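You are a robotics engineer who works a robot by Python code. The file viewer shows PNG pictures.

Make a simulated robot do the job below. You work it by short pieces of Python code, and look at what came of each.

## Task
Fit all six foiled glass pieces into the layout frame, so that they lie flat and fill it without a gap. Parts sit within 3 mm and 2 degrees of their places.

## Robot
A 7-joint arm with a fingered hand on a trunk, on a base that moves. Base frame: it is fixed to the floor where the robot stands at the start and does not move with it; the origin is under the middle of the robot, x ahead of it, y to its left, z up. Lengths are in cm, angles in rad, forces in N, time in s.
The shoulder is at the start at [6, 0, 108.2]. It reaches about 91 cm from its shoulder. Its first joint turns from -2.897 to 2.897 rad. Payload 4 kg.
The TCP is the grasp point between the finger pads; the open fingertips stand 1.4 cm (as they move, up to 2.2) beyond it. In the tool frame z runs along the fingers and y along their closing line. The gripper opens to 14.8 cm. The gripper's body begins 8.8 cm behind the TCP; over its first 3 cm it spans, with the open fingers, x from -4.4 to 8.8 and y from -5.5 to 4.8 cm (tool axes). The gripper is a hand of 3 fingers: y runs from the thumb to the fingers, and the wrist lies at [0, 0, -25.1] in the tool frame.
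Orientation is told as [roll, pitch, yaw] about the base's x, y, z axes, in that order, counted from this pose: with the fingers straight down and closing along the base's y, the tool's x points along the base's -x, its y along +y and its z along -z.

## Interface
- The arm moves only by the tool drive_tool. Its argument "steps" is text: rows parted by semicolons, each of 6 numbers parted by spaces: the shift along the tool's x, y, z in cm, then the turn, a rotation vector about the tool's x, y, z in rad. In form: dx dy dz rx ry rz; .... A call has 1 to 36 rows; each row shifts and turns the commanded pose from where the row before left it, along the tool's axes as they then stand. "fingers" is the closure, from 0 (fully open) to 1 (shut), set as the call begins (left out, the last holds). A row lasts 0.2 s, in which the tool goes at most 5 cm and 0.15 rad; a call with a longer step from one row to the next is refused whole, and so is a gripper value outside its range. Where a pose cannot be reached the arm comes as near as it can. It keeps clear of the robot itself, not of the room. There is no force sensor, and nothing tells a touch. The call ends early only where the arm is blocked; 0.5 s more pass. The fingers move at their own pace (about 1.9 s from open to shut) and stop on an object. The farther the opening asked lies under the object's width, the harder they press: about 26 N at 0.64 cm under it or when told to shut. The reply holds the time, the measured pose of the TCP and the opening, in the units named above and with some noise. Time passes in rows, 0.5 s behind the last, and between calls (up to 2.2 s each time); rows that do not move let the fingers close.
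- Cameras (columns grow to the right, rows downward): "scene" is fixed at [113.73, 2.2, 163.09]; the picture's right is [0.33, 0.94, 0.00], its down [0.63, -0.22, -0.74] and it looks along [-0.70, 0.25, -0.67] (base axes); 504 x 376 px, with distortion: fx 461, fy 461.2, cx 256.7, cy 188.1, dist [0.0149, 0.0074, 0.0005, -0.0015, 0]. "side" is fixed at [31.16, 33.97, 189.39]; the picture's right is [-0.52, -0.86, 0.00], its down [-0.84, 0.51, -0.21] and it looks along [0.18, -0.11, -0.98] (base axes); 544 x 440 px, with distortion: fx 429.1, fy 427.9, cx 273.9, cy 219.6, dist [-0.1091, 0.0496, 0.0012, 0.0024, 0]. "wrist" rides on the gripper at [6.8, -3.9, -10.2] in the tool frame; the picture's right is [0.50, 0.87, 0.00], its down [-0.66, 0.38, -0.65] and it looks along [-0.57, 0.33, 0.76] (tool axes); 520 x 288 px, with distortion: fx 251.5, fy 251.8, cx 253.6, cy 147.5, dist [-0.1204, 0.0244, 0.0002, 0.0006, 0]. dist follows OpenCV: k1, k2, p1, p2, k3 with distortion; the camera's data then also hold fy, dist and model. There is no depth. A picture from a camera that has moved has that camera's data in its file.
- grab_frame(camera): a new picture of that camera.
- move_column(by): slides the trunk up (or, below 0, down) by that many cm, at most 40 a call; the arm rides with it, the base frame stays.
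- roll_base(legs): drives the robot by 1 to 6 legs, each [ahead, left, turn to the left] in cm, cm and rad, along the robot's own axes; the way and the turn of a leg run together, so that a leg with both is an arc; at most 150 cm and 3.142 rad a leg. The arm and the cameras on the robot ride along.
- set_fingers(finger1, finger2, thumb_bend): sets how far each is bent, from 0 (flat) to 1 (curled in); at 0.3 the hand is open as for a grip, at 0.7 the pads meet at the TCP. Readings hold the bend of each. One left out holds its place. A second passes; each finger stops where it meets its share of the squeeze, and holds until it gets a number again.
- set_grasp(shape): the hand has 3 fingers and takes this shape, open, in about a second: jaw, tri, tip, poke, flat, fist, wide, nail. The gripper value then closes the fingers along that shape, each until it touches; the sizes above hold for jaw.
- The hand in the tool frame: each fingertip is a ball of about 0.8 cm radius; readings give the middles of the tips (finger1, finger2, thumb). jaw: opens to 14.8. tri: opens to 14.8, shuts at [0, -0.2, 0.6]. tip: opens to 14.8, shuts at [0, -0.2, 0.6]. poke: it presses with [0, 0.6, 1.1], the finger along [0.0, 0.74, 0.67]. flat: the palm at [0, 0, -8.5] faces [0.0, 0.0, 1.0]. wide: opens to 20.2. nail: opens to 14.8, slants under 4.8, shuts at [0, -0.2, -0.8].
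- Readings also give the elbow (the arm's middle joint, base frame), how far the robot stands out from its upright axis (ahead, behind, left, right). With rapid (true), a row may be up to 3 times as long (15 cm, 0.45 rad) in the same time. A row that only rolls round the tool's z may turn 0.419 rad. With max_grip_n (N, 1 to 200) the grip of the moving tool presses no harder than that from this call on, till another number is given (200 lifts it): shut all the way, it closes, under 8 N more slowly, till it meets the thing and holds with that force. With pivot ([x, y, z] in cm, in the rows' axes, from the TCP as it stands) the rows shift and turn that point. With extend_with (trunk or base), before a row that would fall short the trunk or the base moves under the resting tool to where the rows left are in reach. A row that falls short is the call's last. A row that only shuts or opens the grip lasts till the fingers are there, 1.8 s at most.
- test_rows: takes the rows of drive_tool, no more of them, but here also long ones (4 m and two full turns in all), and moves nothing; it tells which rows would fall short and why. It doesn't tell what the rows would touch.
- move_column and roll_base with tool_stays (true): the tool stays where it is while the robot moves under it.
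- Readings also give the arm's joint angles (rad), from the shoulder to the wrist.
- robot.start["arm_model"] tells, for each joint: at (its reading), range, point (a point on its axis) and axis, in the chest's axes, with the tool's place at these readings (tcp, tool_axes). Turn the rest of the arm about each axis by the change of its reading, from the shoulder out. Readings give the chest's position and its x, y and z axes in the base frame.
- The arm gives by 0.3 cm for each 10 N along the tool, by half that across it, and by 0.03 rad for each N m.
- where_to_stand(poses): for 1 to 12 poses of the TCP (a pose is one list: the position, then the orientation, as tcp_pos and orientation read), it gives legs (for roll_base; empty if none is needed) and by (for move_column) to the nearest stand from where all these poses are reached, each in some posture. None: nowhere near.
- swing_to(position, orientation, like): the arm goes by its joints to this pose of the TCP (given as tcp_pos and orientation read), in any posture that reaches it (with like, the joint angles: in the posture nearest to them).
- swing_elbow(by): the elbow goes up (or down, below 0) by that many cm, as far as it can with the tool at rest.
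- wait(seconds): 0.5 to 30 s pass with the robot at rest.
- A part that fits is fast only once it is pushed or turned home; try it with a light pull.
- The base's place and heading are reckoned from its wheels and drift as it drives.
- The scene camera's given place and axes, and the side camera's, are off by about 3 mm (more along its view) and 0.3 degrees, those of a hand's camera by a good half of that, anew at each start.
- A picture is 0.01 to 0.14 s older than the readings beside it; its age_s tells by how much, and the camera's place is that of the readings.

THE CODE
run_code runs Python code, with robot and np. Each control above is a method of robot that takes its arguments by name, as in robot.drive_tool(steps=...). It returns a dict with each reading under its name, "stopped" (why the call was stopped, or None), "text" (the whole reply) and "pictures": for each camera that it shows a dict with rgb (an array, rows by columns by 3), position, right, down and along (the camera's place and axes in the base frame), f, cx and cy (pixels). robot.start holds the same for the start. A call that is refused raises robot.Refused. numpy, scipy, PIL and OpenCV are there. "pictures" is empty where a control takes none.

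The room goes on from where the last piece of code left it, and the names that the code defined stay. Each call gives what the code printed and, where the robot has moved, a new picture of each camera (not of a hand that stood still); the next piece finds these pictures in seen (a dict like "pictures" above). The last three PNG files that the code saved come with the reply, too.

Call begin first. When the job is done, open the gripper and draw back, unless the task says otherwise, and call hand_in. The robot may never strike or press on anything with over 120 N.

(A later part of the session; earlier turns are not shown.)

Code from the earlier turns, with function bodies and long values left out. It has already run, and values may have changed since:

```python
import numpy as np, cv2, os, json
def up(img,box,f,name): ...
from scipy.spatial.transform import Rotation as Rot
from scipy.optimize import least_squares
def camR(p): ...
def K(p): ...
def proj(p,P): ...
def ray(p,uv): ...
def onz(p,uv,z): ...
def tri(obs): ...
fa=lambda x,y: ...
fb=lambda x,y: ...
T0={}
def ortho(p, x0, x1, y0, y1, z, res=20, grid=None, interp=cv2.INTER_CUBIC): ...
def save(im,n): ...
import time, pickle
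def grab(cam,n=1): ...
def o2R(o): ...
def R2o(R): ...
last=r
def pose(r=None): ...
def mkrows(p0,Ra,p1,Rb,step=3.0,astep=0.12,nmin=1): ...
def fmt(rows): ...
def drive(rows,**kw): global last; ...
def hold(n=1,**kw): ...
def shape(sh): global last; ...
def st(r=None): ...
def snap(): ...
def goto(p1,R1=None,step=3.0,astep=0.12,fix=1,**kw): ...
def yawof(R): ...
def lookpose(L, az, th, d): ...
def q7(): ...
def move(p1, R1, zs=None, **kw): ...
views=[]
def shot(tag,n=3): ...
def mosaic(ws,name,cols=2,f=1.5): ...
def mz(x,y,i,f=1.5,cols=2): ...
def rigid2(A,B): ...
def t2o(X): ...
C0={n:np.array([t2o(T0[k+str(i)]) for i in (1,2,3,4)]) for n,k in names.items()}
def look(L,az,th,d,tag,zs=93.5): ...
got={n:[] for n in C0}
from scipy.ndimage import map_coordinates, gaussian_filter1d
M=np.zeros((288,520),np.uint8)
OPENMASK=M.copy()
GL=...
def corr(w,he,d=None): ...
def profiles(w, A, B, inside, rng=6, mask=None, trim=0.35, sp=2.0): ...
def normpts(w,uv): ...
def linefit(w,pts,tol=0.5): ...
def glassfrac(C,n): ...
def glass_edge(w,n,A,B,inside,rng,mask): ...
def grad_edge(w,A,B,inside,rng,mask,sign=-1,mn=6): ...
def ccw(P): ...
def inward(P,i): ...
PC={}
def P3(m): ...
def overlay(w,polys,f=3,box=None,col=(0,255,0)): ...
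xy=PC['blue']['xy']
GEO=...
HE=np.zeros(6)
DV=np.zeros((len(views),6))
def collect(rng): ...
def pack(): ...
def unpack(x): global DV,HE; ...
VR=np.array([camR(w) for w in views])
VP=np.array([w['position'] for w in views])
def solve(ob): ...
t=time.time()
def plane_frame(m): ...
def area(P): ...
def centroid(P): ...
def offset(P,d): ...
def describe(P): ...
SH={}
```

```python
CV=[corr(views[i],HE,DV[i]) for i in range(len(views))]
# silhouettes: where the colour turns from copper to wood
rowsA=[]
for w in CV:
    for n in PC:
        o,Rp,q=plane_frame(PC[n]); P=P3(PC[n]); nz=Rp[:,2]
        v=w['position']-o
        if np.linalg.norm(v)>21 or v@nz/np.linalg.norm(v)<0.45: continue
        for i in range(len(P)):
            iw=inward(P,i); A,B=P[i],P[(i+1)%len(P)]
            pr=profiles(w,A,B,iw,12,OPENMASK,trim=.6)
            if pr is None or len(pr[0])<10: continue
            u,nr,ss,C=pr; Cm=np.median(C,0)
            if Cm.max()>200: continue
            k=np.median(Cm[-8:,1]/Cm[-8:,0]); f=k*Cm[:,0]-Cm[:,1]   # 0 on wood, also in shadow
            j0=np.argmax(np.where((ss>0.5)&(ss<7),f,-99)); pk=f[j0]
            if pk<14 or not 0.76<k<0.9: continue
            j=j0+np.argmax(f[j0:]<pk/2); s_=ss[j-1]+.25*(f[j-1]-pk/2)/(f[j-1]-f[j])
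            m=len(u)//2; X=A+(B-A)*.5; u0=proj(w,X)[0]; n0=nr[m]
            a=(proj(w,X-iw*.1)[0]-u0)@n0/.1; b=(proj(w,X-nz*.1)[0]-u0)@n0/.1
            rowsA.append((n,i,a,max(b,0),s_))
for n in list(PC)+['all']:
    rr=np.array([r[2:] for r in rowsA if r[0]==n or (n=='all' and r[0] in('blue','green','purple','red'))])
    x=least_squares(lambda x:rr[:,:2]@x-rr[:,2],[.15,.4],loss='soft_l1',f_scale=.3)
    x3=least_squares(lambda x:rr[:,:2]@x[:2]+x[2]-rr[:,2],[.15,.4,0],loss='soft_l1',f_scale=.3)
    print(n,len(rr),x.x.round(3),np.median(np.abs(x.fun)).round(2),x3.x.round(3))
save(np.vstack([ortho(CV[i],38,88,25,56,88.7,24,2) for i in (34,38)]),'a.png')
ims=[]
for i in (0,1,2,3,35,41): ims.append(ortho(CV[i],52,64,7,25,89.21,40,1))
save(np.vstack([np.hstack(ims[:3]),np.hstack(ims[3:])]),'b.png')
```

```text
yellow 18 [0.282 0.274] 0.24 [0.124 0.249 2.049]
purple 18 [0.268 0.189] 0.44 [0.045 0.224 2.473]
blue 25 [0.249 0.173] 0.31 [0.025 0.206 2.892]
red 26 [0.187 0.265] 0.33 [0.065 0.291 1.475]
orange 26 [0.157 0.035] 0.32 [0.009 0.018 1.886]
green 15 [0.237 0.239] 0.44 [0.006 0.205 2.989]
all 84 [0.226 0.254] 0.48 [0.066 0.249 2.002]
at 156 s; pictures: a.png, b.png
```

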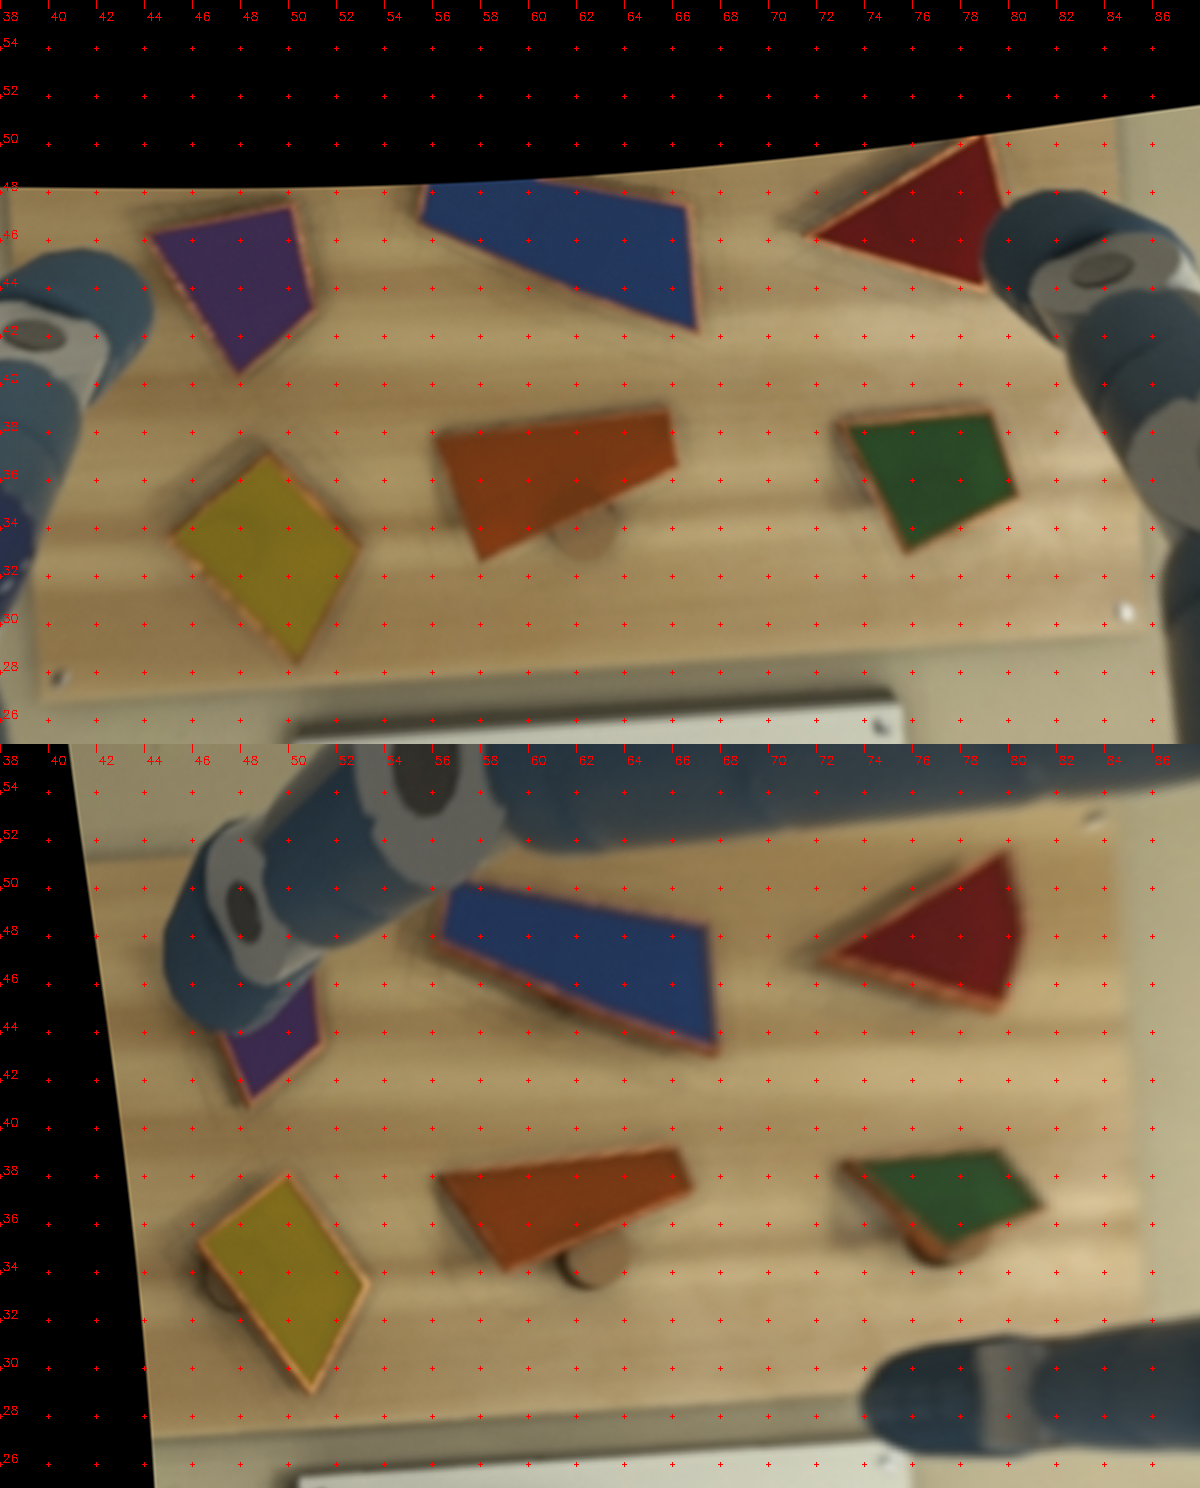

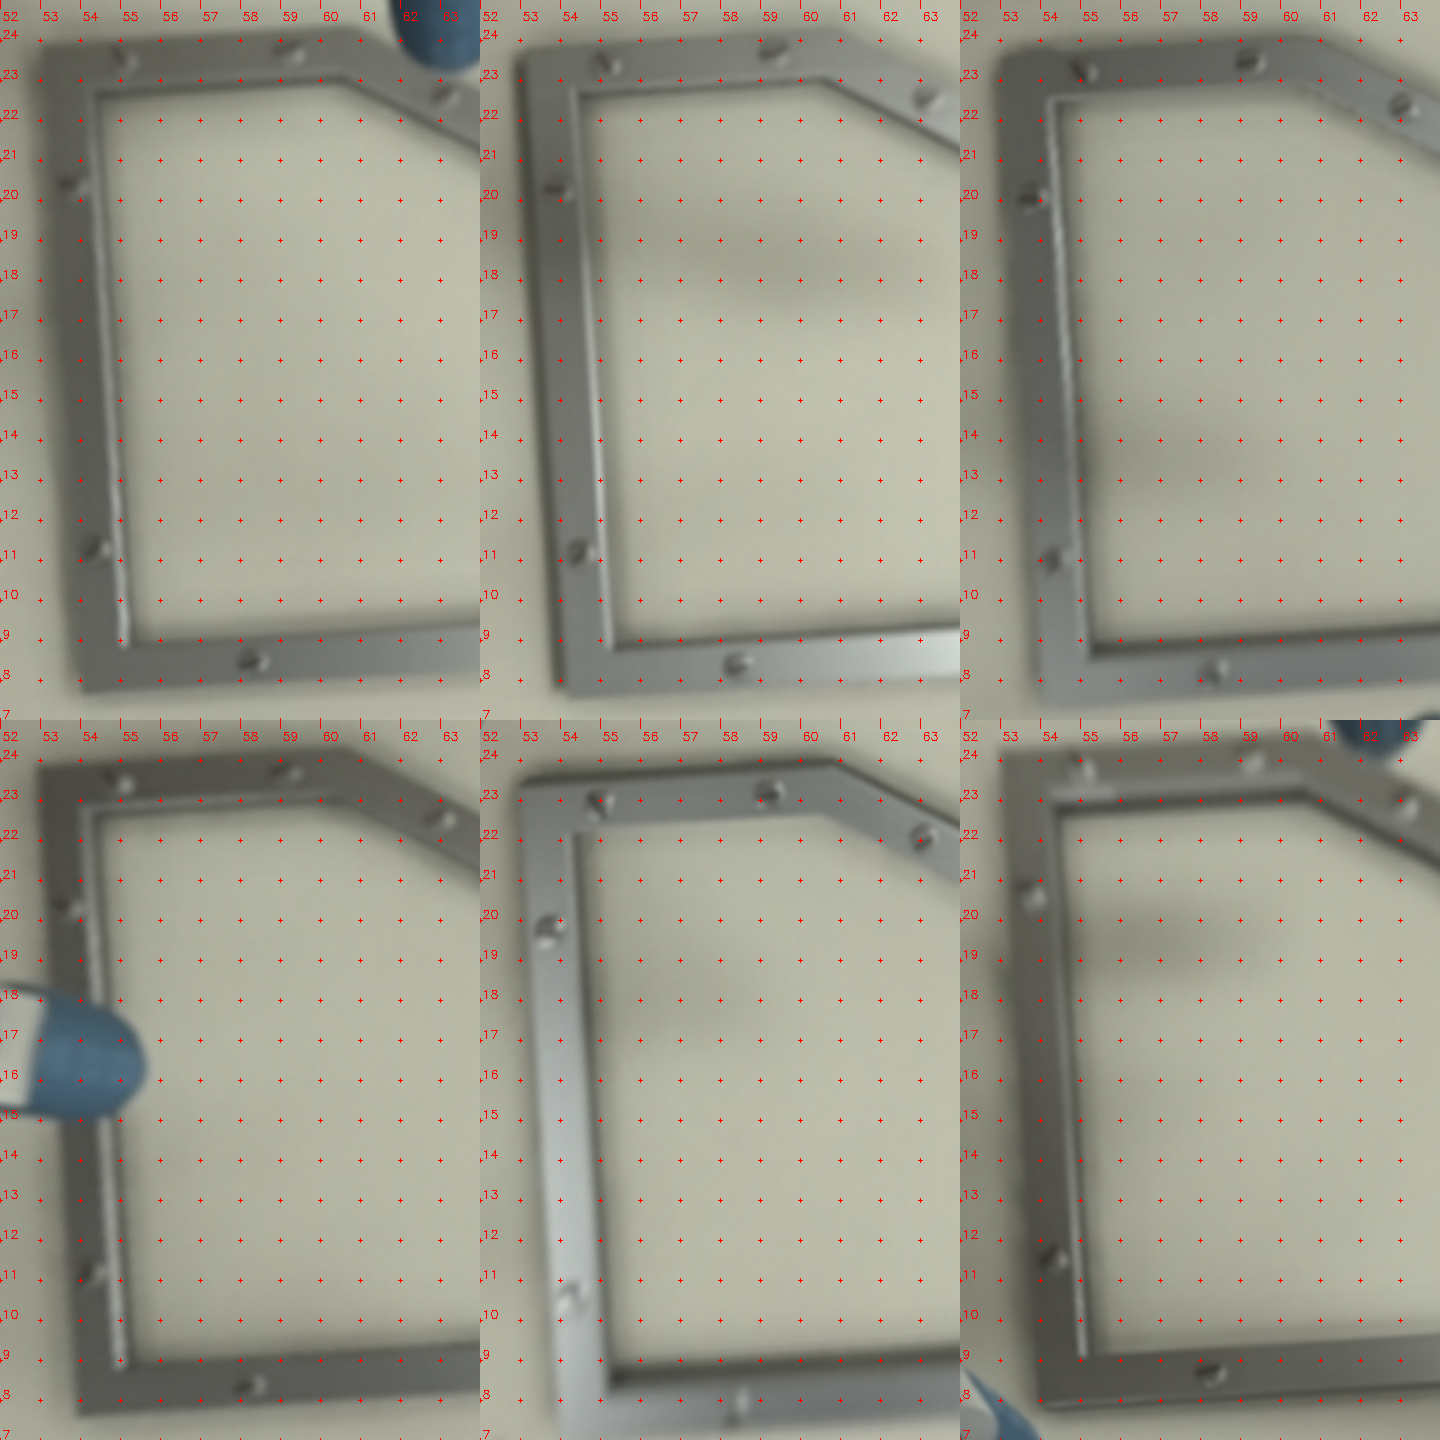

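```python
try:
    import matplotlib; matplotlib.use('Agg'); import matplotlib.pyplot as plt; HAVEPLT=True
except Exception as ex: print(ex); HAVEPLT=False
wb=GEO['wb']; ex=(wb[1]-wb[0]+wb[2]-wb[3]); ey=(wb[3]-wb[0]+wb[2]-wb[1]); TH=(np.arctan2(ex[1],ex[0])+np.arctan2(ey[1],ey[0])-np.pi/2)/2
RB=np.array([[np.cos(TH),-np.sin(TH)],[np.sin(TH),np.cos(TH)]]); OB=wb.mean(0); ZB=GEO['wbz']
b2w=lambda q:np.array(q)@RB.T+OB; w2b=lambda P:(np.array(P)[...,:2]-OB)@RB
print(np.degrees(TH),w2b(GEO['fr']).round(2))
FR=w2b(GEO['fr']); FR[0]=[-8.68,FR[1,1]]; FR[4]=[-8.68,FR[3,1]]
def xprof(w,A,B,z,ss,mask=OPENMASK):
    t=(B-A)/np.linalg.norm(B-A); no=np.array([t[1],-t[0]]); L=np.linalg.norm(B-A)
    G=A+np.linspace(.8,L-.8,60)[:,None,None]*t+ss[None,:,None]*no
    P=np.c_[G.reshape(-1,2),np.full(G.shape[0]*G.shape[1],z)]
    u=proj(w,P).reshape(G.shape); Q=(P-w['position'])@camR(w).T
    okr=((Q[:,2]>0)&(np.hypot(Q[:,0],Q[:,1])/Q[:,2]<1.3)).reshape(G.shape[:2]).all(1)
    ok=okr&(u[...,0].min(1)>1)&(u[...,0].max(1)<518)&(u[...,1].min(1)>1)&(u[...,1].max(1)<286)
    ok&=mask[np.clip(u[...,1].round().astype(int),0,287),np.clip(u[...,0].round().astype(int),0,519)].max(1)==0
    if ok.sum()<20: return None
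    C=cv2.remap(w['rgb'].astype(np.float32),u[ok,:,0].astype(np.float32),u[ok,:,1].astype(np.float32),cv2.INTER_CUBIC)
    slope=-((w['position'][:2]-A)@no)/(w['position'][2]-z)
    return np.median(C,0),slope
ss=np.arange(-1,2.2,.01)
cols=[]
for i in range(5):
    A,B=b2w(FR[i]),b2w(FR[(i+1)%5]); L=[]
    for vi,w in enumerate(CV):
        if w['tag']!='frame' or w['position'][2]>114: continue
        r=xprof(w,A,B,ZB,ss)
        if r: L.append((r[1],r[0]))
    L.sort(key=lambda a:a[0]); im=np.zeros((520,len(ss),3),np.uint8)
    for k,(sl,c) in enumerate(L):
        im[k*42:k*42+40]=np.clip(c,0,255).astype(np.uint8)[None]
        cv2.putText(im,'%.2f'%sl,(2,k*42+14),0,.45,(255,0,0),1)
        for x,col in ((100,(255,0,0)),(100+sl*40,(0,0,255))): cv2.line(im,(int(round(x)),k*42+30),(int(round(x)),k*42+40),col,1)
    cols.append(im)
save(np.hstack(cols),'a.png')
```

```text
No module named 'matplotlib'
3.652673065801687 [[-8.96 -6.81]
 [ 8.27 -6.78]
 [ 8.28  0.36]
 [-2.49  6.78]
 [-8.42  6.81]]
at 156 s; pictures: a.png
```

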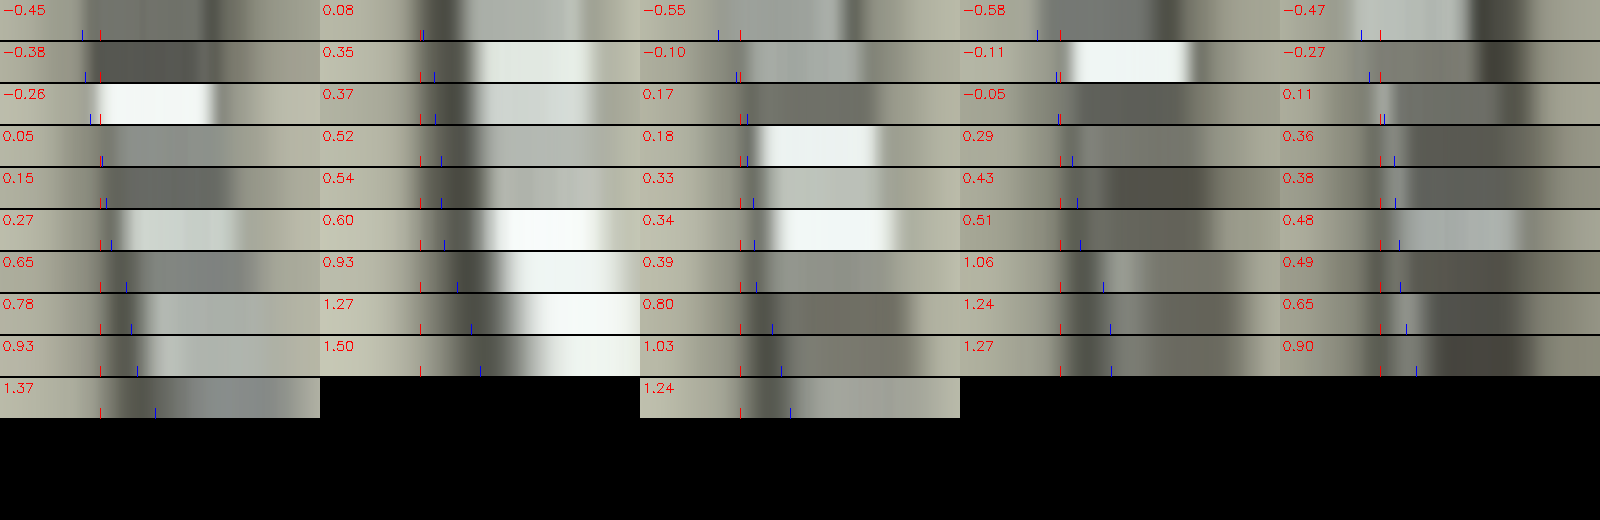

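```python
d2=FR[3]-FR[2]; d2/=np.linalg.norm(d2); n2=np.array([d2[1],-d2[0]]); c2=FR[2]@n2+0.13
XL,XR,YB,YT=-8.65,8.665,-6.89,6.96
FRB=np.array([[XL,YB],[XR,YB],[XR,(c2-n2[0]*XR)/n2[1]],[(c2-n2[1]*YT)/n2[0],YT],[XL,YT]])
print(FRB.round(2),describe(FRB))
FOIL={'yellow':.2,'purple':.18,'blue':.18,'red':.17,'orange':.10,'green':.18}
OUT={n:offset(SH[n],FOIL[n]) for n in SH}
rot2=lambda a:np.array([[np.cos(a),-np.sin(a)],[np.sin(a),np.cos(a)]])
def placed(n,x): return OUT[n]@rot2(x[2]).T+x[:2]
walls={'green':[(0,4),(1,0)],'blue':[(1,0),(2,1)],'purple':[(0,1),(1,2)],'yellow':[(2,2)],'red':[(0,2),(1,3)],'orange':[(0,3),(1,4)]}
anchor={'green':(1,0),'blue':(2,1),'purple':(1,2),'red':(1,3),'orange':(1,4)}
seams=[('green',2,'blue',0),('green',3,'orange',2),('orange',3,'red',2),('red',3,'yellow',3),('yellow',1,'purple',2),('purple',3,'blue',3),('yellow',0,'blue',4)]
def edge(P,i): return P[i],P[(i+1)%len(P)]
def sd(pt,P,i):
    A,B=edge(P,i); t=(B-A)/np.linalg.norm(B-A); return (pt-A)@np.array([t[1],-t[0]])
N=list(OUT); x0=[]
for n in N:
    i,j=walls[n][0]; A,B=edge(OUT[n],i); a,b=edge(FRB,j); th=np.arctan2(*(b-a)[::-1])-np.arctan2(*(B-A)[::-1])
    t=(FRB[anchor[n][1]]-rot2(th)@OUT[n][anchor[n][0]]) if n in anchor else (FRB[2]+d2*4.6-rot2(th)@OUT[n][2])
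    x0+=[*t,th]
def gaps(x):
    P={n:placed(n,x[3*k:3*k+3]) for k,n in enumerate(N)}; gw=[];gs=[]
    for n in N:
        for i,j in walls[n]: gw+=[-sd(p,FRB,j) for p in edge(P[n],i)]
    for a,i,b,j in seams: gs+=[sd(p,P[b],j) for p in edge(P[a],i)]
    return np.array(gw),np.array(gs)
r=least_squares(lambda x:np.r_[gaps(x)[0]-x[-2],gaps(x)[1]-x[-1],0.3*(x[-2]-x[-1])],x0+[.1,.1])
print(r.x[-2:],[g.round(2) for g in gaps(r.x)])
TGT={n:r.x[3*k:3*k+3] for k,n in enumerate(N)}
for n in N: print(n,TGT[n][:2].round(2),np.degrees(TGT[n][2]+TH).round(1))
im=np.full((760,900,3),230,np.uint8); tp=lambda P:np.c_[450+P[:,0]*48,380-P[:,1]*48].round().astype(np.int32)
cv2.polylines(im,[tp(FRB)],True,(0,0,0),1)
for n in N:
    P=placed(n,TGT[n]); cv2.fillPoly(im,[tp(P)],tuple(int(1.6*c) for c in GL[n]),cv2.LINE_AA)
    for i,p in enumerate(tp(P*.85+P.mean(0)*.15)): cv2.putText(im,str(i),tuple(p.tolist()),0,.5,(255,255,255),1)
save(im,'a.png')
# wooden board height: plane sweep of its grain between views
pairs_=[(a,b) for a in range(4,34) for b in range(a+1,34) if CV[a]['tag']==CV[b]['tag']]
def hp(w,x0,x1,y0,y1,z):
    q=dict(w); im=ortho(q,x0,x1,y0,y1,z,12,interp=cv2.INTER_LINEAR).astype(np.float32); return im
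scr={'b1':t2o(T0['b1']),'b2':t2o(T0['b2']),'b3':t2o(T0['b3']),'b4':t2o(T0['b4'])}
tiles=[]
for k,c in scr.items():
    row=[]
    for w in CV[4:34]:
        u=proj(w,[c[0],c[1],88.8])[0]
        if 8<u[0]<512 and 8<u[1]<280 and not OPENMASK[int(u[1]),int(u[0])] and np.linalg.norm(w['position']-c)<30 and (c-w['position'])@w['along']>10 and len(row)<8:
            row.append(ortho(w,c[0]-2,c[0]+2,c[1]-2,c[1]+2,88.7,40,1)); cv2.putText(row[-1],'%.1f %.1f'%tuple((c-w['position'])[:2]/(w['position'][2]-88.7)),(30,150),0,.45,(0,0,255),1)
    while len(row)<8: row.append(np.zeros((160,160,3),np.uint8))
    tiles.append(np.hstack([cv2.resize(t_,(160,160)) for t_ in row]))
save(np.vstack(tiles),'b.png')
```

```text
[[-8.65 -6.89]
 [ 8.66 -6.89]
 [ 8.66  0.28]
 [-2.53  6.96]
 [-8.65  6.96]] v0<90.0> 17.31 v1<90.0> 7.17 v2<120.8> 13.04 v3<149.2> 6.12 v4<90.0> 13.85  area 202.4
[0.14468777 0.11422046] [array([0.14, 0.17, 0.14, 0.17, 0.1 , 0.12, 0.11, 0.13, 0.16, 0.16, 0.16,
       0.15, 0.14, 0.14, 0.13, 0.16, 0.15, 0.15, 0.18, 0.13, 0.19, 0.11]), array([0.11, 0.13, 0.06, 0.17, 0.09, 0.15, 0.08, 0.15, 0.1 , 0.12, 0.08,
       0.08, 0.09, 0.16])]
yellow [0.69 1.  ] 294.3
purple [ 5.64 -0.93] 53.3
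blue [ 2.36 -4.64] -165.9
red [-3.02  3.83] 79.7
orange [-6.61  1.66] 86.6
green [-5.46 -4.64] -182.4
at 156 s; pictures: a.png, b.png
```

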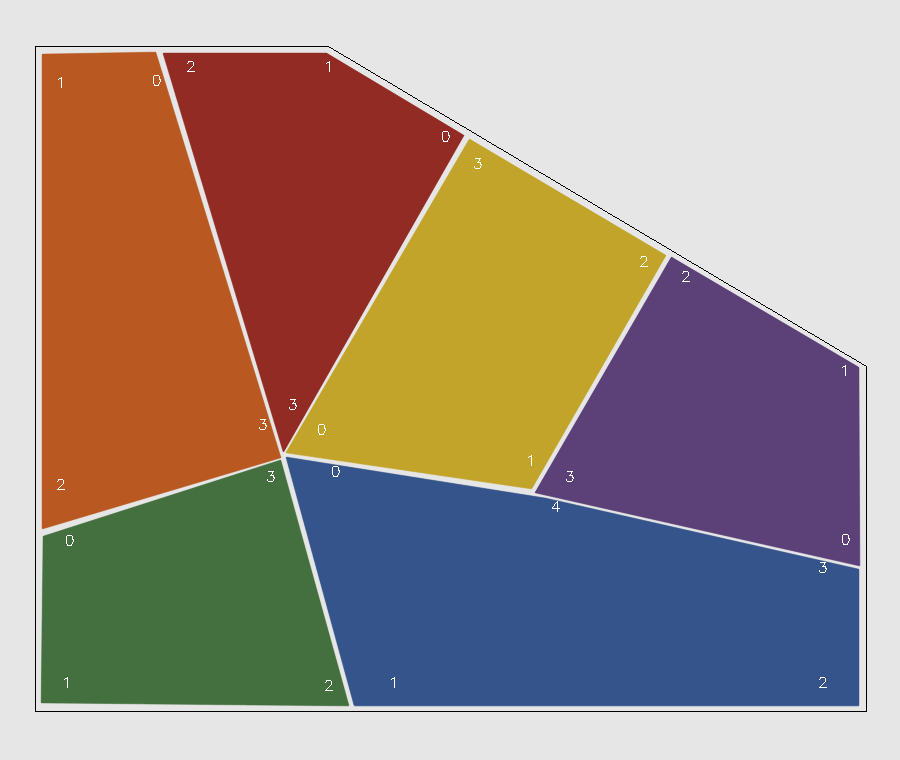

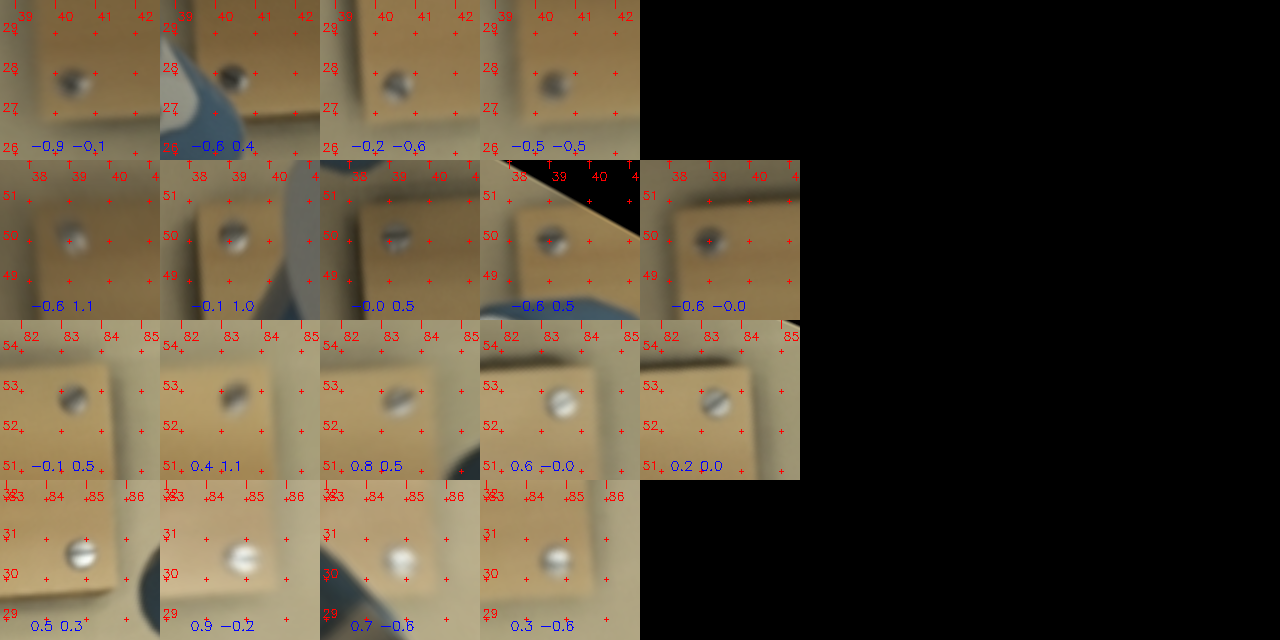

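```python
HE0=HE.copy()
def W_(n=2):
    w=grab('wrist',n); q=corr(w,HE0); q['tool']=pose(); q['tips']=np.array(last['fingertips']); return q
def Ryaw(y): return o2R([0,0,y])
def tipsW():
    p,R=pose(); return p+np.array(last['fingertips'])@R.T
def rel(d,n=1,**kw):
    p,R=pose(); return drive([np.r_[R.T@np.array(d,float)/n,0,0,0]]*n,**kw)
c=b2w([-2,-1])
move(np.r_[c,96],Ryaw(1.2)); hold(3,fingers=0.7,max_grip_n=10)
goto(np.r_[c,91.5],Ryaw(1.2),step=1.5); st(); print(tipsW().round(2))
w=W_(); 
def circ(w,c,r,n=24):
    v=c-w['position']; d=np.linalg.norm(v); v/=d; a=np.cross(v,[0.3,0.1,1]); a/=np.linalg.norm(a); b=np.cross(v,a); t=np.linspace(0,2*np.pi,n,endpoint=False)
    return c-v*r*r/d+np.sqrt(r*r-r**4/d/d)*(np.cos(t)[:,None]*a+np.sin(t)[:,None]*b)
save(overlay(w,[circ(w,t_,0.8) for t_ in tipsW()],5,(130,40,390,230)),'a.png')
z=last['tcp_pos'][2]
rel([0,0,-0.5]); z-=.5
for i in range(9):
    print(round(z,2),last['tcp_pos'],last['orientation'],tipsW()[:,2].round(2),np.array(last['fingertips'])[:,2],last['width'])
    if last['tcp_pos'][2]-z>0.15: break
    rel([0,0,-0.1]); z-=.1
w=W_(); save(overlay(w,[circ(w,t_,0.8) for t_ in tipsW()],5,(130,40,390,230)),'b.png')
rel([0,0,3],2); st()
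```

```text
t 162.4 pos [61.61, 14.99, 91.61] ori [0.003, -0.005, 1.199] w 4.6 bend [0.58, 0.58, 0.57] tips [[2.57, 1.55, 0.65], [-2.7, 1.48, 0.63], [0.05, -2.98, 0.59]] stop None
[[59.23 13.16 90.95]
 [61.21 18.05 91.  ]
 [64.37 13.86 91.01]]
91.11 [61.58, 15.05, 91.06] [0.001, -0.003, 1.199] [90.4  90.44 90.47] [0.65 0.63 0.59] 4.6
91.01 [61.66, 14.95, 90.84] [0.001, -0.003, 1.199] [90.18 90.22 90.25] [0.65 0.63 0.59] 4.6
90.91 [61.65, 15.1, 90.7] [0.003, -0.003, 1.199] [90.05 90.08 90.1 ] [0.65 0.63 0.59] 4.6
90.81 [61.66, 15.09, 90.71] [0.003, -0.003, 1.199] [90.06 90.09 90.11] [0.65 0.63 0.59] 4.6
90.71 [61.64, 15.07, 90.61] [0.003, -0.003, 1.199] [90.09 89.99 90.01] [0.52 0.63 0.59] 4.61
90.61 [61.63, 15.07, 90.6] [0.003, -0.003, 1.199] [90.08 90.15 90.  ] [0.52 0.46 0.59] 4.61
90.51 [61.69, 15.05, 90.65] [0.001, -0.005, 1.199] [90.05 89.97 90.06] [0.59 0.69 0.59] 4.31
90.41 [61.62, 15.09, 90.63] [-0.001, -0.004, 1.199] [90.03 89.95 90.04] [0.59 0.69 0.59] 4.43
t 167.3 pos [61.64, 14.98, 93.5] ori [-0.003, -0.004, 1.199] w 4.47 bend [0.58, 0.58, 0.58] tips [[2.61, 1.51, 0.59], [-2.63, 1.53, 0.69], [0.06, -3.03, 0.62]] stop None
at 167 s; pictures: scene, wrist, side, a.png, b.png
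```

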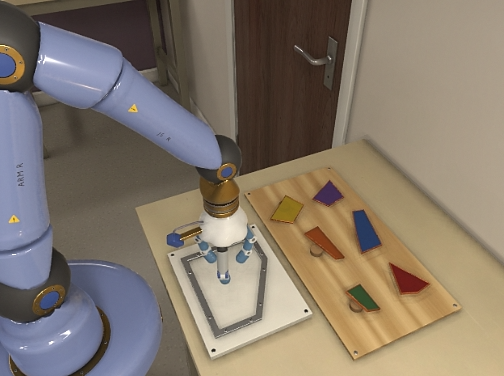

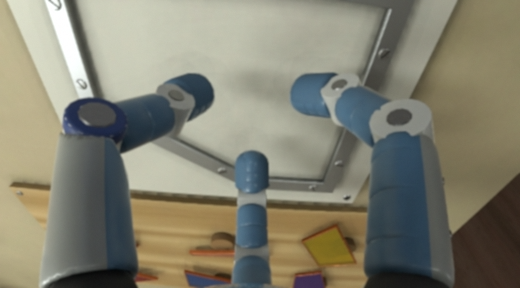

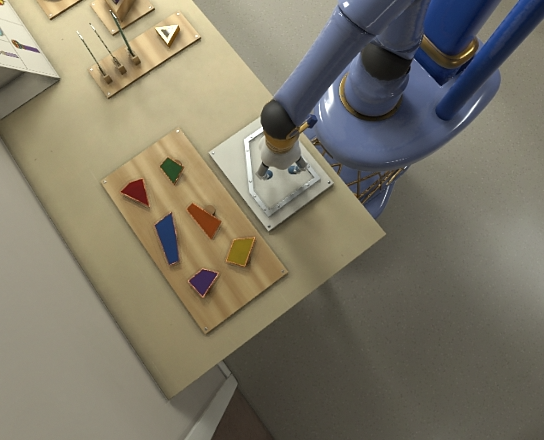

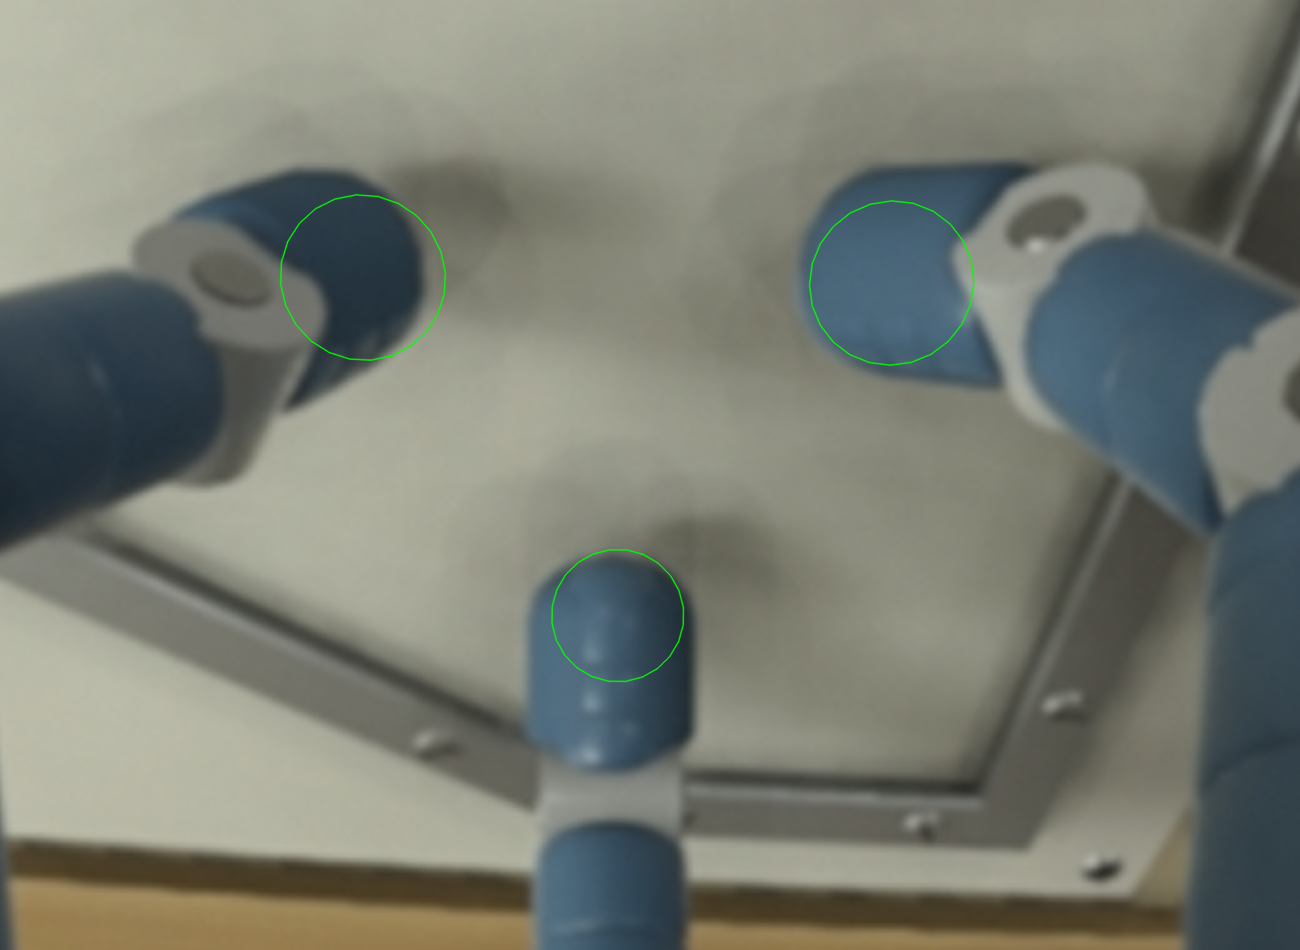

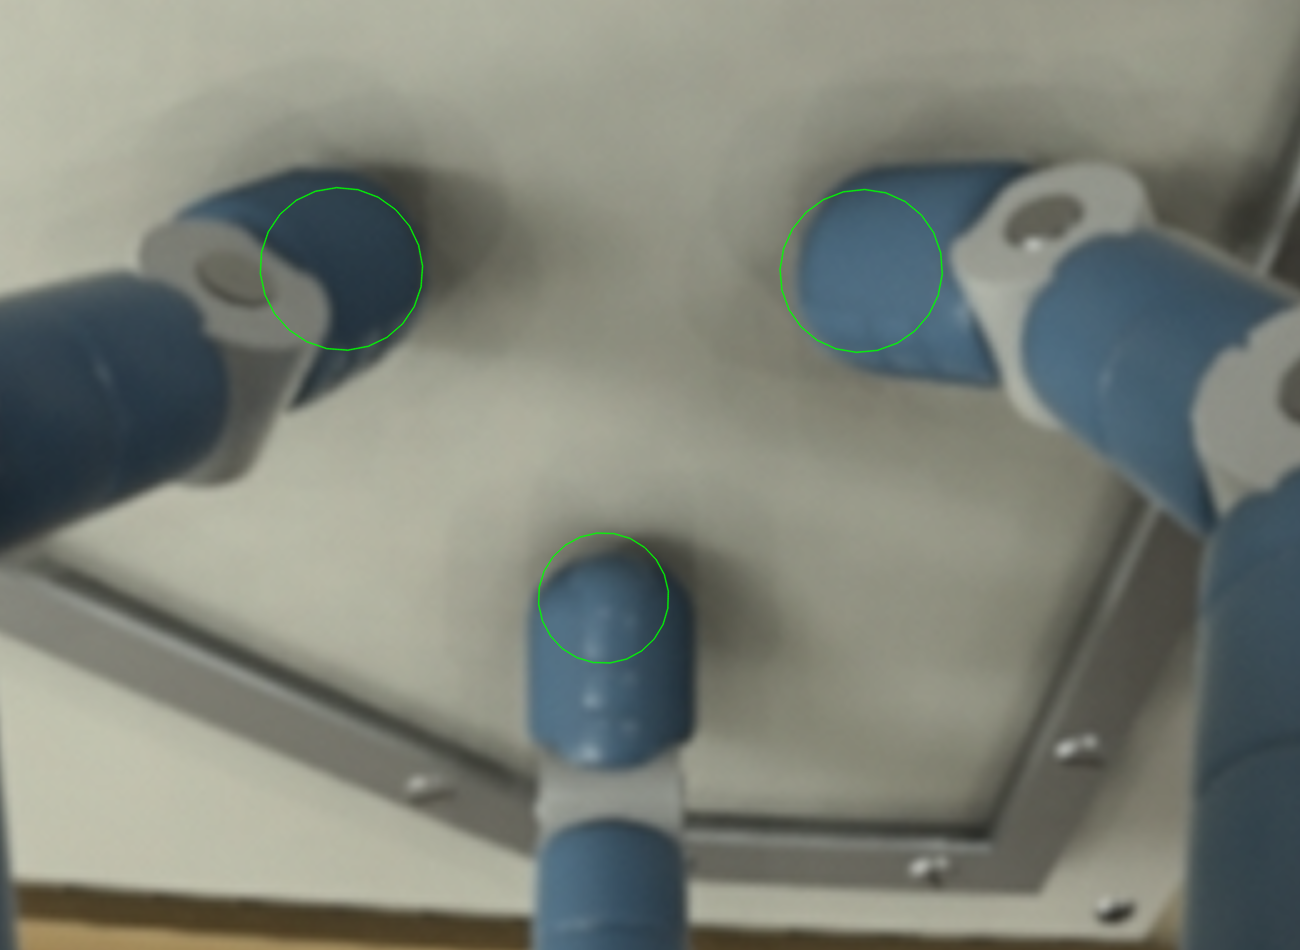

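```python
rows_=[]
for n,idx in [('yellow',(0,1,2,4)),('purple',(0,1,2,4)),('orange',(0,1,2,4)),('green',(0,1,2,4)),('blue',(0,1,2,4)),('red',(0,1,2,4))]:
    c=P3(PC[n]).mean(0); row=[]
    for i in idx:
        vi=[k for k,v in enumerate(views) if v is got[n][i]][0]
        x0=round(c[0])-5;y0=round(c[1])-5
        im=ortho(CV[vi],x0,x0+10,y0,y0+10,89.8,36,1)
        row.append(np.clip(255*(im/200.)**0.8,0,255).astype(np.uint8))
    rows_.append(np.hstack(row))
save(np.vstack(rows_[:3]),'a.png'); save(np.vstack(rows_[3:]),'b.png')
```

```text
at 167 s; pictures: a.png, b.png
```

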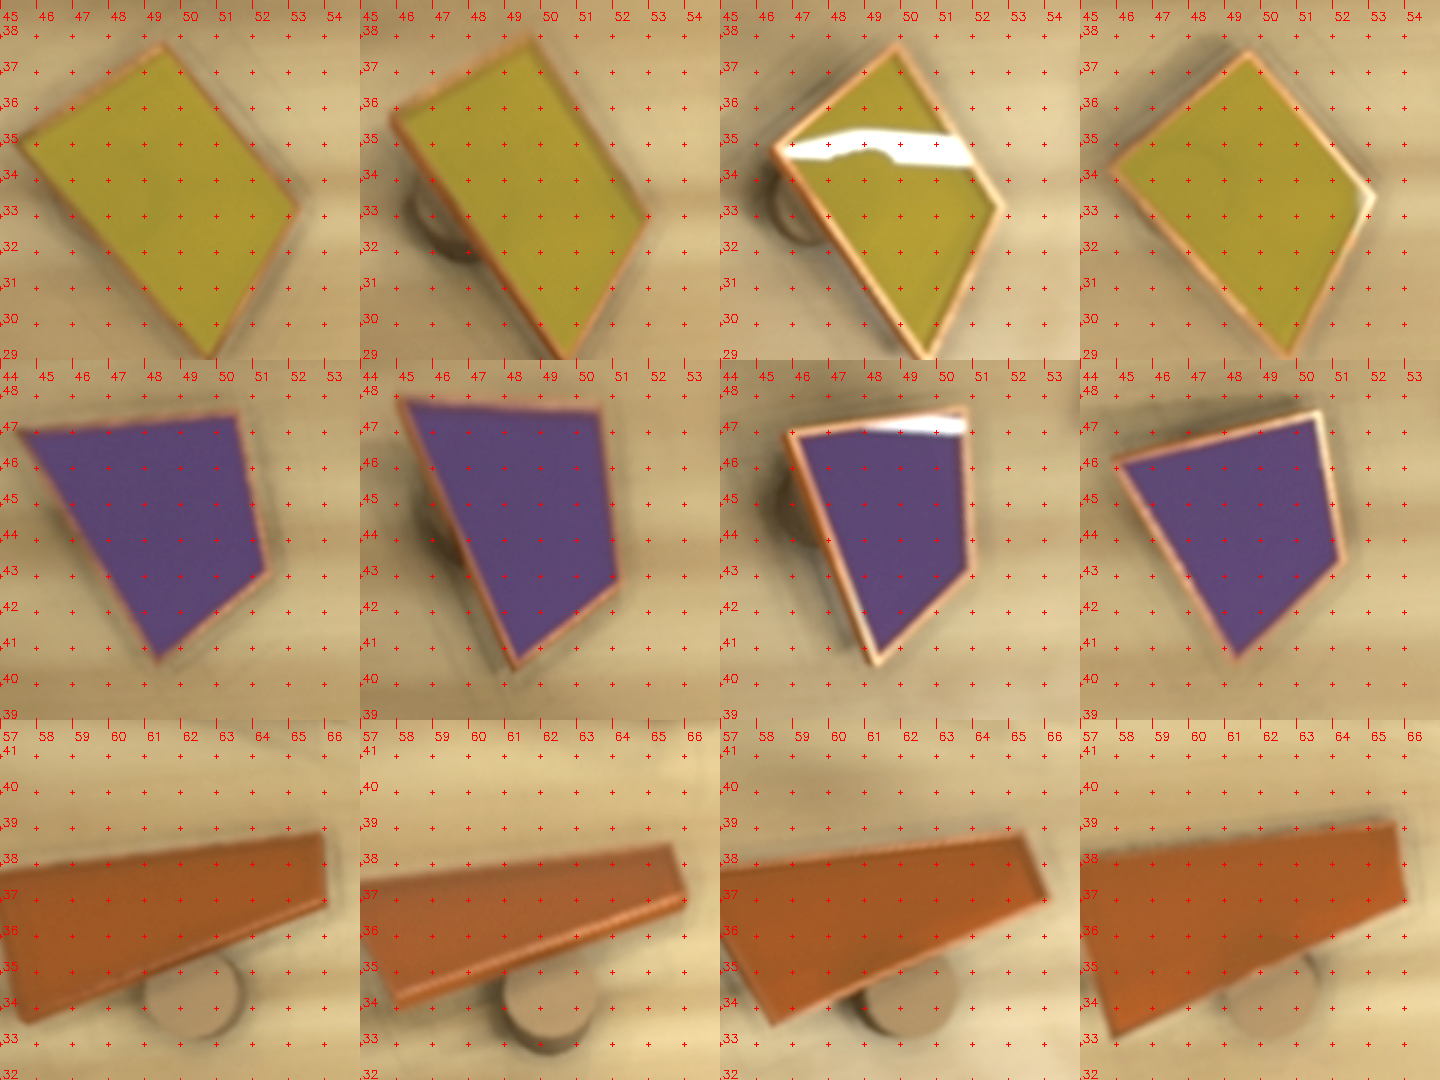

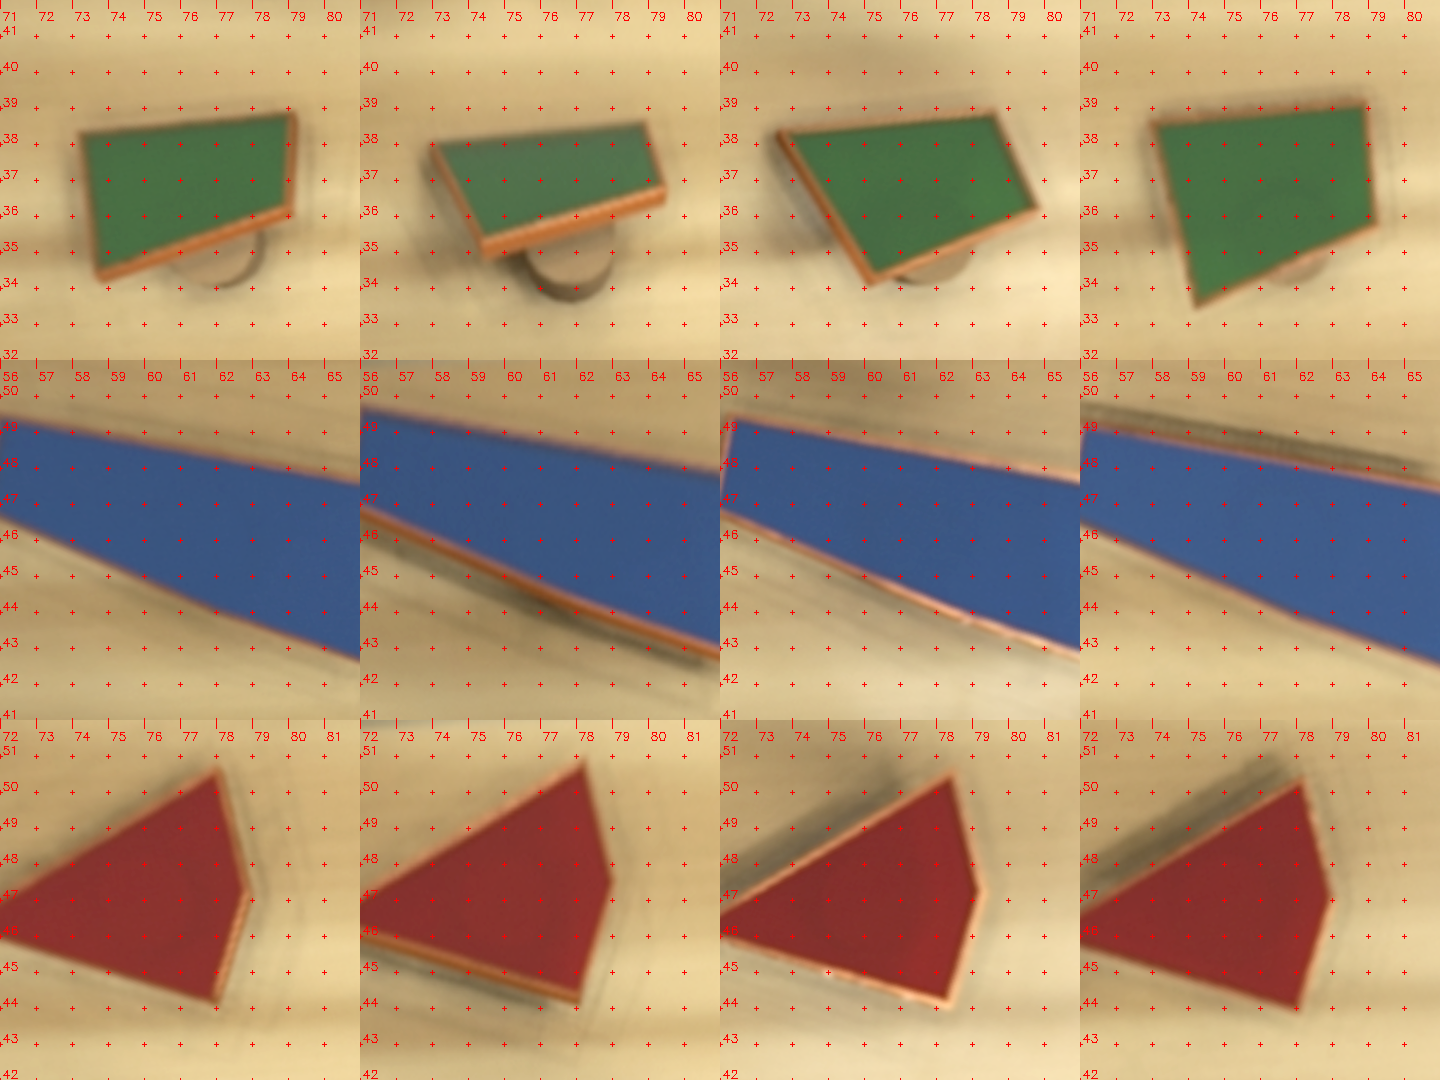

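```python
PUCK={'orange':(62.25,34.4),'green':(76.85,35.25),'yellow':(47.7,33.4),'purple':(47.0,44.9),'blue':(61.7,45.8),'red':(76.3,46.8)}
ZW=88.8; TK=0.4
def hit(P,c,a,rb=0.8):
    # ball coming in along azimuth a towards c: its radius, edge, distance from the edge's ends, incidence
    d=np.array([np.cos(a),np.sin(a)]); best=None
    for i in range(len(P)):
        A,B=edge(P,i); L=np.linalg.norm(B-A); t=(B-A)/L; no=np.array([t[1],-t[0]])
        if d@no>1e-3:
            r=(rb-(c-A)@no)/(d@no)
            if best is None or r<best[0]:
                s_=(c+r*d-A)@t; best=(r,i,min(s_,L-s_),np.degrees(np.arctan2(d@t,d@no)),c+r*d-rb*no,no)
    return best
def fric_need(H):
    # least friction angle for three forces that meet in one point (or are parallel)
    P=np.array([h[4] for h in H]); Nn=-np.array([h[5] for h in H]); best=90
    g=np.sinh(np.linspace(-4,4,81))*1.0; X,Y=np.meshgrid(g,g); Q=np.c_[X.ravel(),Y.ravel()]+P.mean(0)
    F=Q[:,None]-P[None]; F/=np.linalg.norm(F,axis=2)[...,None]+1e-9
    cs=(F*Nn).sum(2); F*=np.sign(cs)[...,None]; ang=np.degrees(np.arccos(np.clip(np.abs(cs),0,1))).max(1)
    cr=lambda a,b:a[:,0]*b[:,1]-a[:,1]*b[:,0]
    k=np.c_[cr(F[:,1],F[:,2]),cr(F[:,2],F[:,0]),cr(F[:,0],F[:,1])]; k/=np.abs(k).max(1)[:,None]+1e-12
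    ok=((k>.25).all(1))|((k<-.25).all(1))
    return ang[ok].min() if ok.any() else 90
def even(P,a0):
    f=lambda c:np.diff([hit(P,c,a0+k*2*np.pi/3)[0] for k in range(3)])
    r=least_squares(f,[0.,0.]); c=r.x
    return c,[hit(P,c,a0+k*2*np.pi/3) for k in range(3)]
for n in ['blue','red','yellow','purple','green','orange']:
    o,Rp,q=plane_frame(PC[n]); print(n)
    for a0 in range(0,120,10):
        c,H=even(OUT[n],np.radians(a0))
        B=[o+Rp@np.r_[c+h[0]*np.array([np.cos(np.radians(a0+120*k)),np.sin(np.radians(a0+120*k))]),0] for k,h in enumerate(H)]
        if min(h[2] for h in H)<0.4: continue
        print('  a',a0,'c',c.round(1),'r %.2f'%H[0][0],'edges',[h[1] for h in H],'end',[round(float(h[2]),1) for h in H],'inc',[int(h[3]) for h in H],'mu',int(fric_need(H)),'ballz',[round(float(b[2]-ZW),2) for b in B],'puck %.1f'%min(np.linalg.norm(b[:2]-PUCK[n]) for b in B))
```

```text
blue
  a 0 c [ 2.1 -0.1] r 3.52 edges [0, 1, 4] end [1.5, 4.6, 0.6] inc [-4, 40, -10] mu 17 ballz [1.42, 1.42, 1.52] puck 2.8
  a 10 c [1.8 0.2] r 3.72 edges [0, 1, 4] end [0.5, 5.1, 0.9] inc [5, 50, 0] mu 30 ballz [1.41, 1.42, 1.52] puck 2.9
  a 40 c [-3.8  1.3] r 3.04 edges [1, 2, 3] end [4.1, 1.0, 3.2] inc [-39, -9, 33] mu 18 ballz [1.43, 1.49, 1.52] puck 3.4
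  a 50 c [-3.8  1. ] r 3.07 edges [1, 2, 3] end [3.8, 0.9, 2.6] inc [-29, 0, 43] mu 20 ballz [1.43, 1.5, 1.52] puck 3.0
red
  a 20 c [0.6 0. ] r 3.23 edges [1, 2, 3] end [0.7, 4.3, 1.9] inc [6, 19, 5] mu 14 ballz [1.39, 1.52, 1.49] puck 3.0
  a 30 c [0.5 0.1] r 3.39 edges [1, 2, 3] end [1.3, 3.8, 1.3] inc [16, 29, 15] mu 27 ballz [1.39, 1.53, 1.48] puck 3.2
  a 40 c [0.4 0.2] r 3.68 edges [1, 2, 3] end [1.3, 3.1, 0.8] inc [26, 39, 25] mu 38 ballz [1.39, 1.55, 1.47] puck 3.5
  a 90 c [-0.1 -0.4] r 3.62 edges [2, 3, 0] end [2.1, 2.4, 0.9] inc [-30, -44, -13] mu 38 ballz [1.47, 1.57, 1.42] puck 3.3
  a 100 c [ 0.2 -0.3] r 3.35 edges [2, 3, 0] end [2.6, 3.2, 1.6] inc [-20, -34, -3] mu 25 ballz [1.48, 1.55, 1.41] puck 3.1
  a 110 c [ 0.4 -0.2] r 3.20 edges [2, 3, 0] end [2.9, 3.6, 0.9] inc [-10, -24, 6] mu 13 ballz [1.48, 1.53, 1.4] puck 3.0
yellow
  a 10 c [-0.2  0.4] r 3.68 edges [1, 2, 3] end [0.9, 2.3, 2.8] inc [-29, 1, 31] mu 8 ballz [0.43, 2.0, 1.55] puck 3.0
  a 20 c [-0.5  0.2] r 3.75 edges [1, 2, 3] end [1.5, 1.3, 2.2] inc [-19, 11, 41] mu 21 ballz [0.53, 2.17, 1.45] puck 2.9
  a 60 c [ 0.4 -0.8] r 3.72 edges [1, 3, 0] end [2.8, 1.8, 1.3] inc [20, -38, -31] mu 23 ballz [0.76, 2.09, 0.6] puck 1.2
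  a 70 c [ 0.4 -0.3] r 3.67 edges [1, 3, 0] end [1.9, 2.0, 2.3] inc [30, -28, -21] mu 10 ballz [0.93, 2.06, 0.49] puck 1.2
  a 80 c [0.4 0.2] r 3.73 edges [1, 3, 0] end [0.9, 2.1, 1.8] inc [40, -18, -11] mu 15 ballz [1.11, 2.03, 0.39] puck 1.2
purple
  a 0 c [-0.2  0.2] r 3.48 edges [1, 2, 3] end [1.4, 1.8, 1.8] inc [-9, 19, 32] mu 17 ballz [0.4, 2.25, 1.5] puck 2.7
  a 10 c [-0.4  0.2] r 3.68 edges [1, 2, 3] end [2.1, 0.9, 1.3] inc [0, 29, 42] mu 30 ballz [0.52, 2.48, 1.39] puck 2.7
  a 40 c [-0.1 -0.4] r 4.03 edges [1, 3, 0] end [1.0, 0.8, 0.5] inc [30, -47, -30] mu 30 ballz [0.76, 2.55, 0.62] puck 2.1
  a 110 c [0.1 0.1] r 3.40 edges [2, 3, 1] end [2.7, 2.2, 0.8] inc [9, 22, -19] mu 4 ballz [2.04, 1.6, 0.29] puck 2.9
green
  a 20 c [0.1 0.2] r 3.81 edges [0, 1, 3] end [1.0, 0.8, 0.8] inc [14, 44, -33] mu 22 ballz [0.83, 0.16, 2.86] puck 1.9
  a 50 c [-0.6  0.3] r 3.58 edges [1, 2, 3] end [1.0, 0.6, 2.1] inc [-45, -31, -3] mu 34 ballz [0.11, 0.84, 2.67] puck 1.0
  a 60 c [-0.4  0.1] r 3.35 edges [1, 2, 3] end [1.5, 1.4, 2.4] inc [-35, -21, 6] mu 22 ballz [0.11, 1.2, 2.57] puck 1.0
  a 70 c [-0.3 -0.1] r 3.24 edges [1, 2, 3] end [1.9, 2.2, 1.8] inc [-25, -11, 16] mu 9 ballz [0.12, 1.53, 2.49] puck 1.3
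  a 80 c [-0.1 -0.2] r 3.23 edges [1, 2, 3] end [2.4, 2.3, 1.2] inc [-15, -1, 26] mu 5 ballz [0.12, 1.84, 2.41] puck 1.7
  a 90 c [-0.  -0.4] r 3.32 edges [1, 2, 3] end [2.8, 1.5, 0.7] inc [-5, 8, 36] mu 19 ballz [0.13, 2.16, 2.32] puck 2.2
orange
  a 10 c [3.  0.6] r 2.92 edges [0, 1, 3] end [0.8, 3.7, 3.9] inc [2, 32, -44] mu 20 ballz [0.72, 0.05, 1.59] puck 0.8
  a 20 c [3.  0.9] r 2.89 edges [0, 1, 3] end [0.7, 4.0, 3.3] inc [12, 42, -34] mu 21 ballz [0.47, 0.06, 1.53] puck 1.4
  a 60 c [-1.8 -0.2] r 3.34 edges [1, 2, 3] end [4.9, 1.3, 2.6] inc [-37, -23, 5] mu 24 ballz [0.06, 0.79, 1.81] puck 1.5
  a 70 c [-1.7 -0.4] r 3.22 edges [1, 2, 3] end [4.5, 2.1, 3.2] inc [-27, -13, 15] mu 11 ballz [0.07, 1.02, 1.76] puck 0.9
  a 80 c [-1.5 -0.6] r 3.20 edges [1, 2, 3] end [4.1, 2.3, 3.8] inc [-17, -3, 25] mu 4 ballz [0.07, 1.25, 1.7] puck 0.4
  a 90 c [-1.4 -0.7] r 3.28 edges [1, 2, 3] end [3.7, 1.5, 4.4] inc [-7, 6, 35] mu 17 ballz [0.07, 1.47, 1.64] puck 0.2
  a 100 c [-1.2 -0.9] r 3.47 edges [1, 2, 3] end [3.2, 0.7, 3.8] inc [2, 16, 45] mu 30 ballz [0.08, 1.72, 1.58] puck 0.9
at 167 s; pictures: none, as the robot has not moved
```

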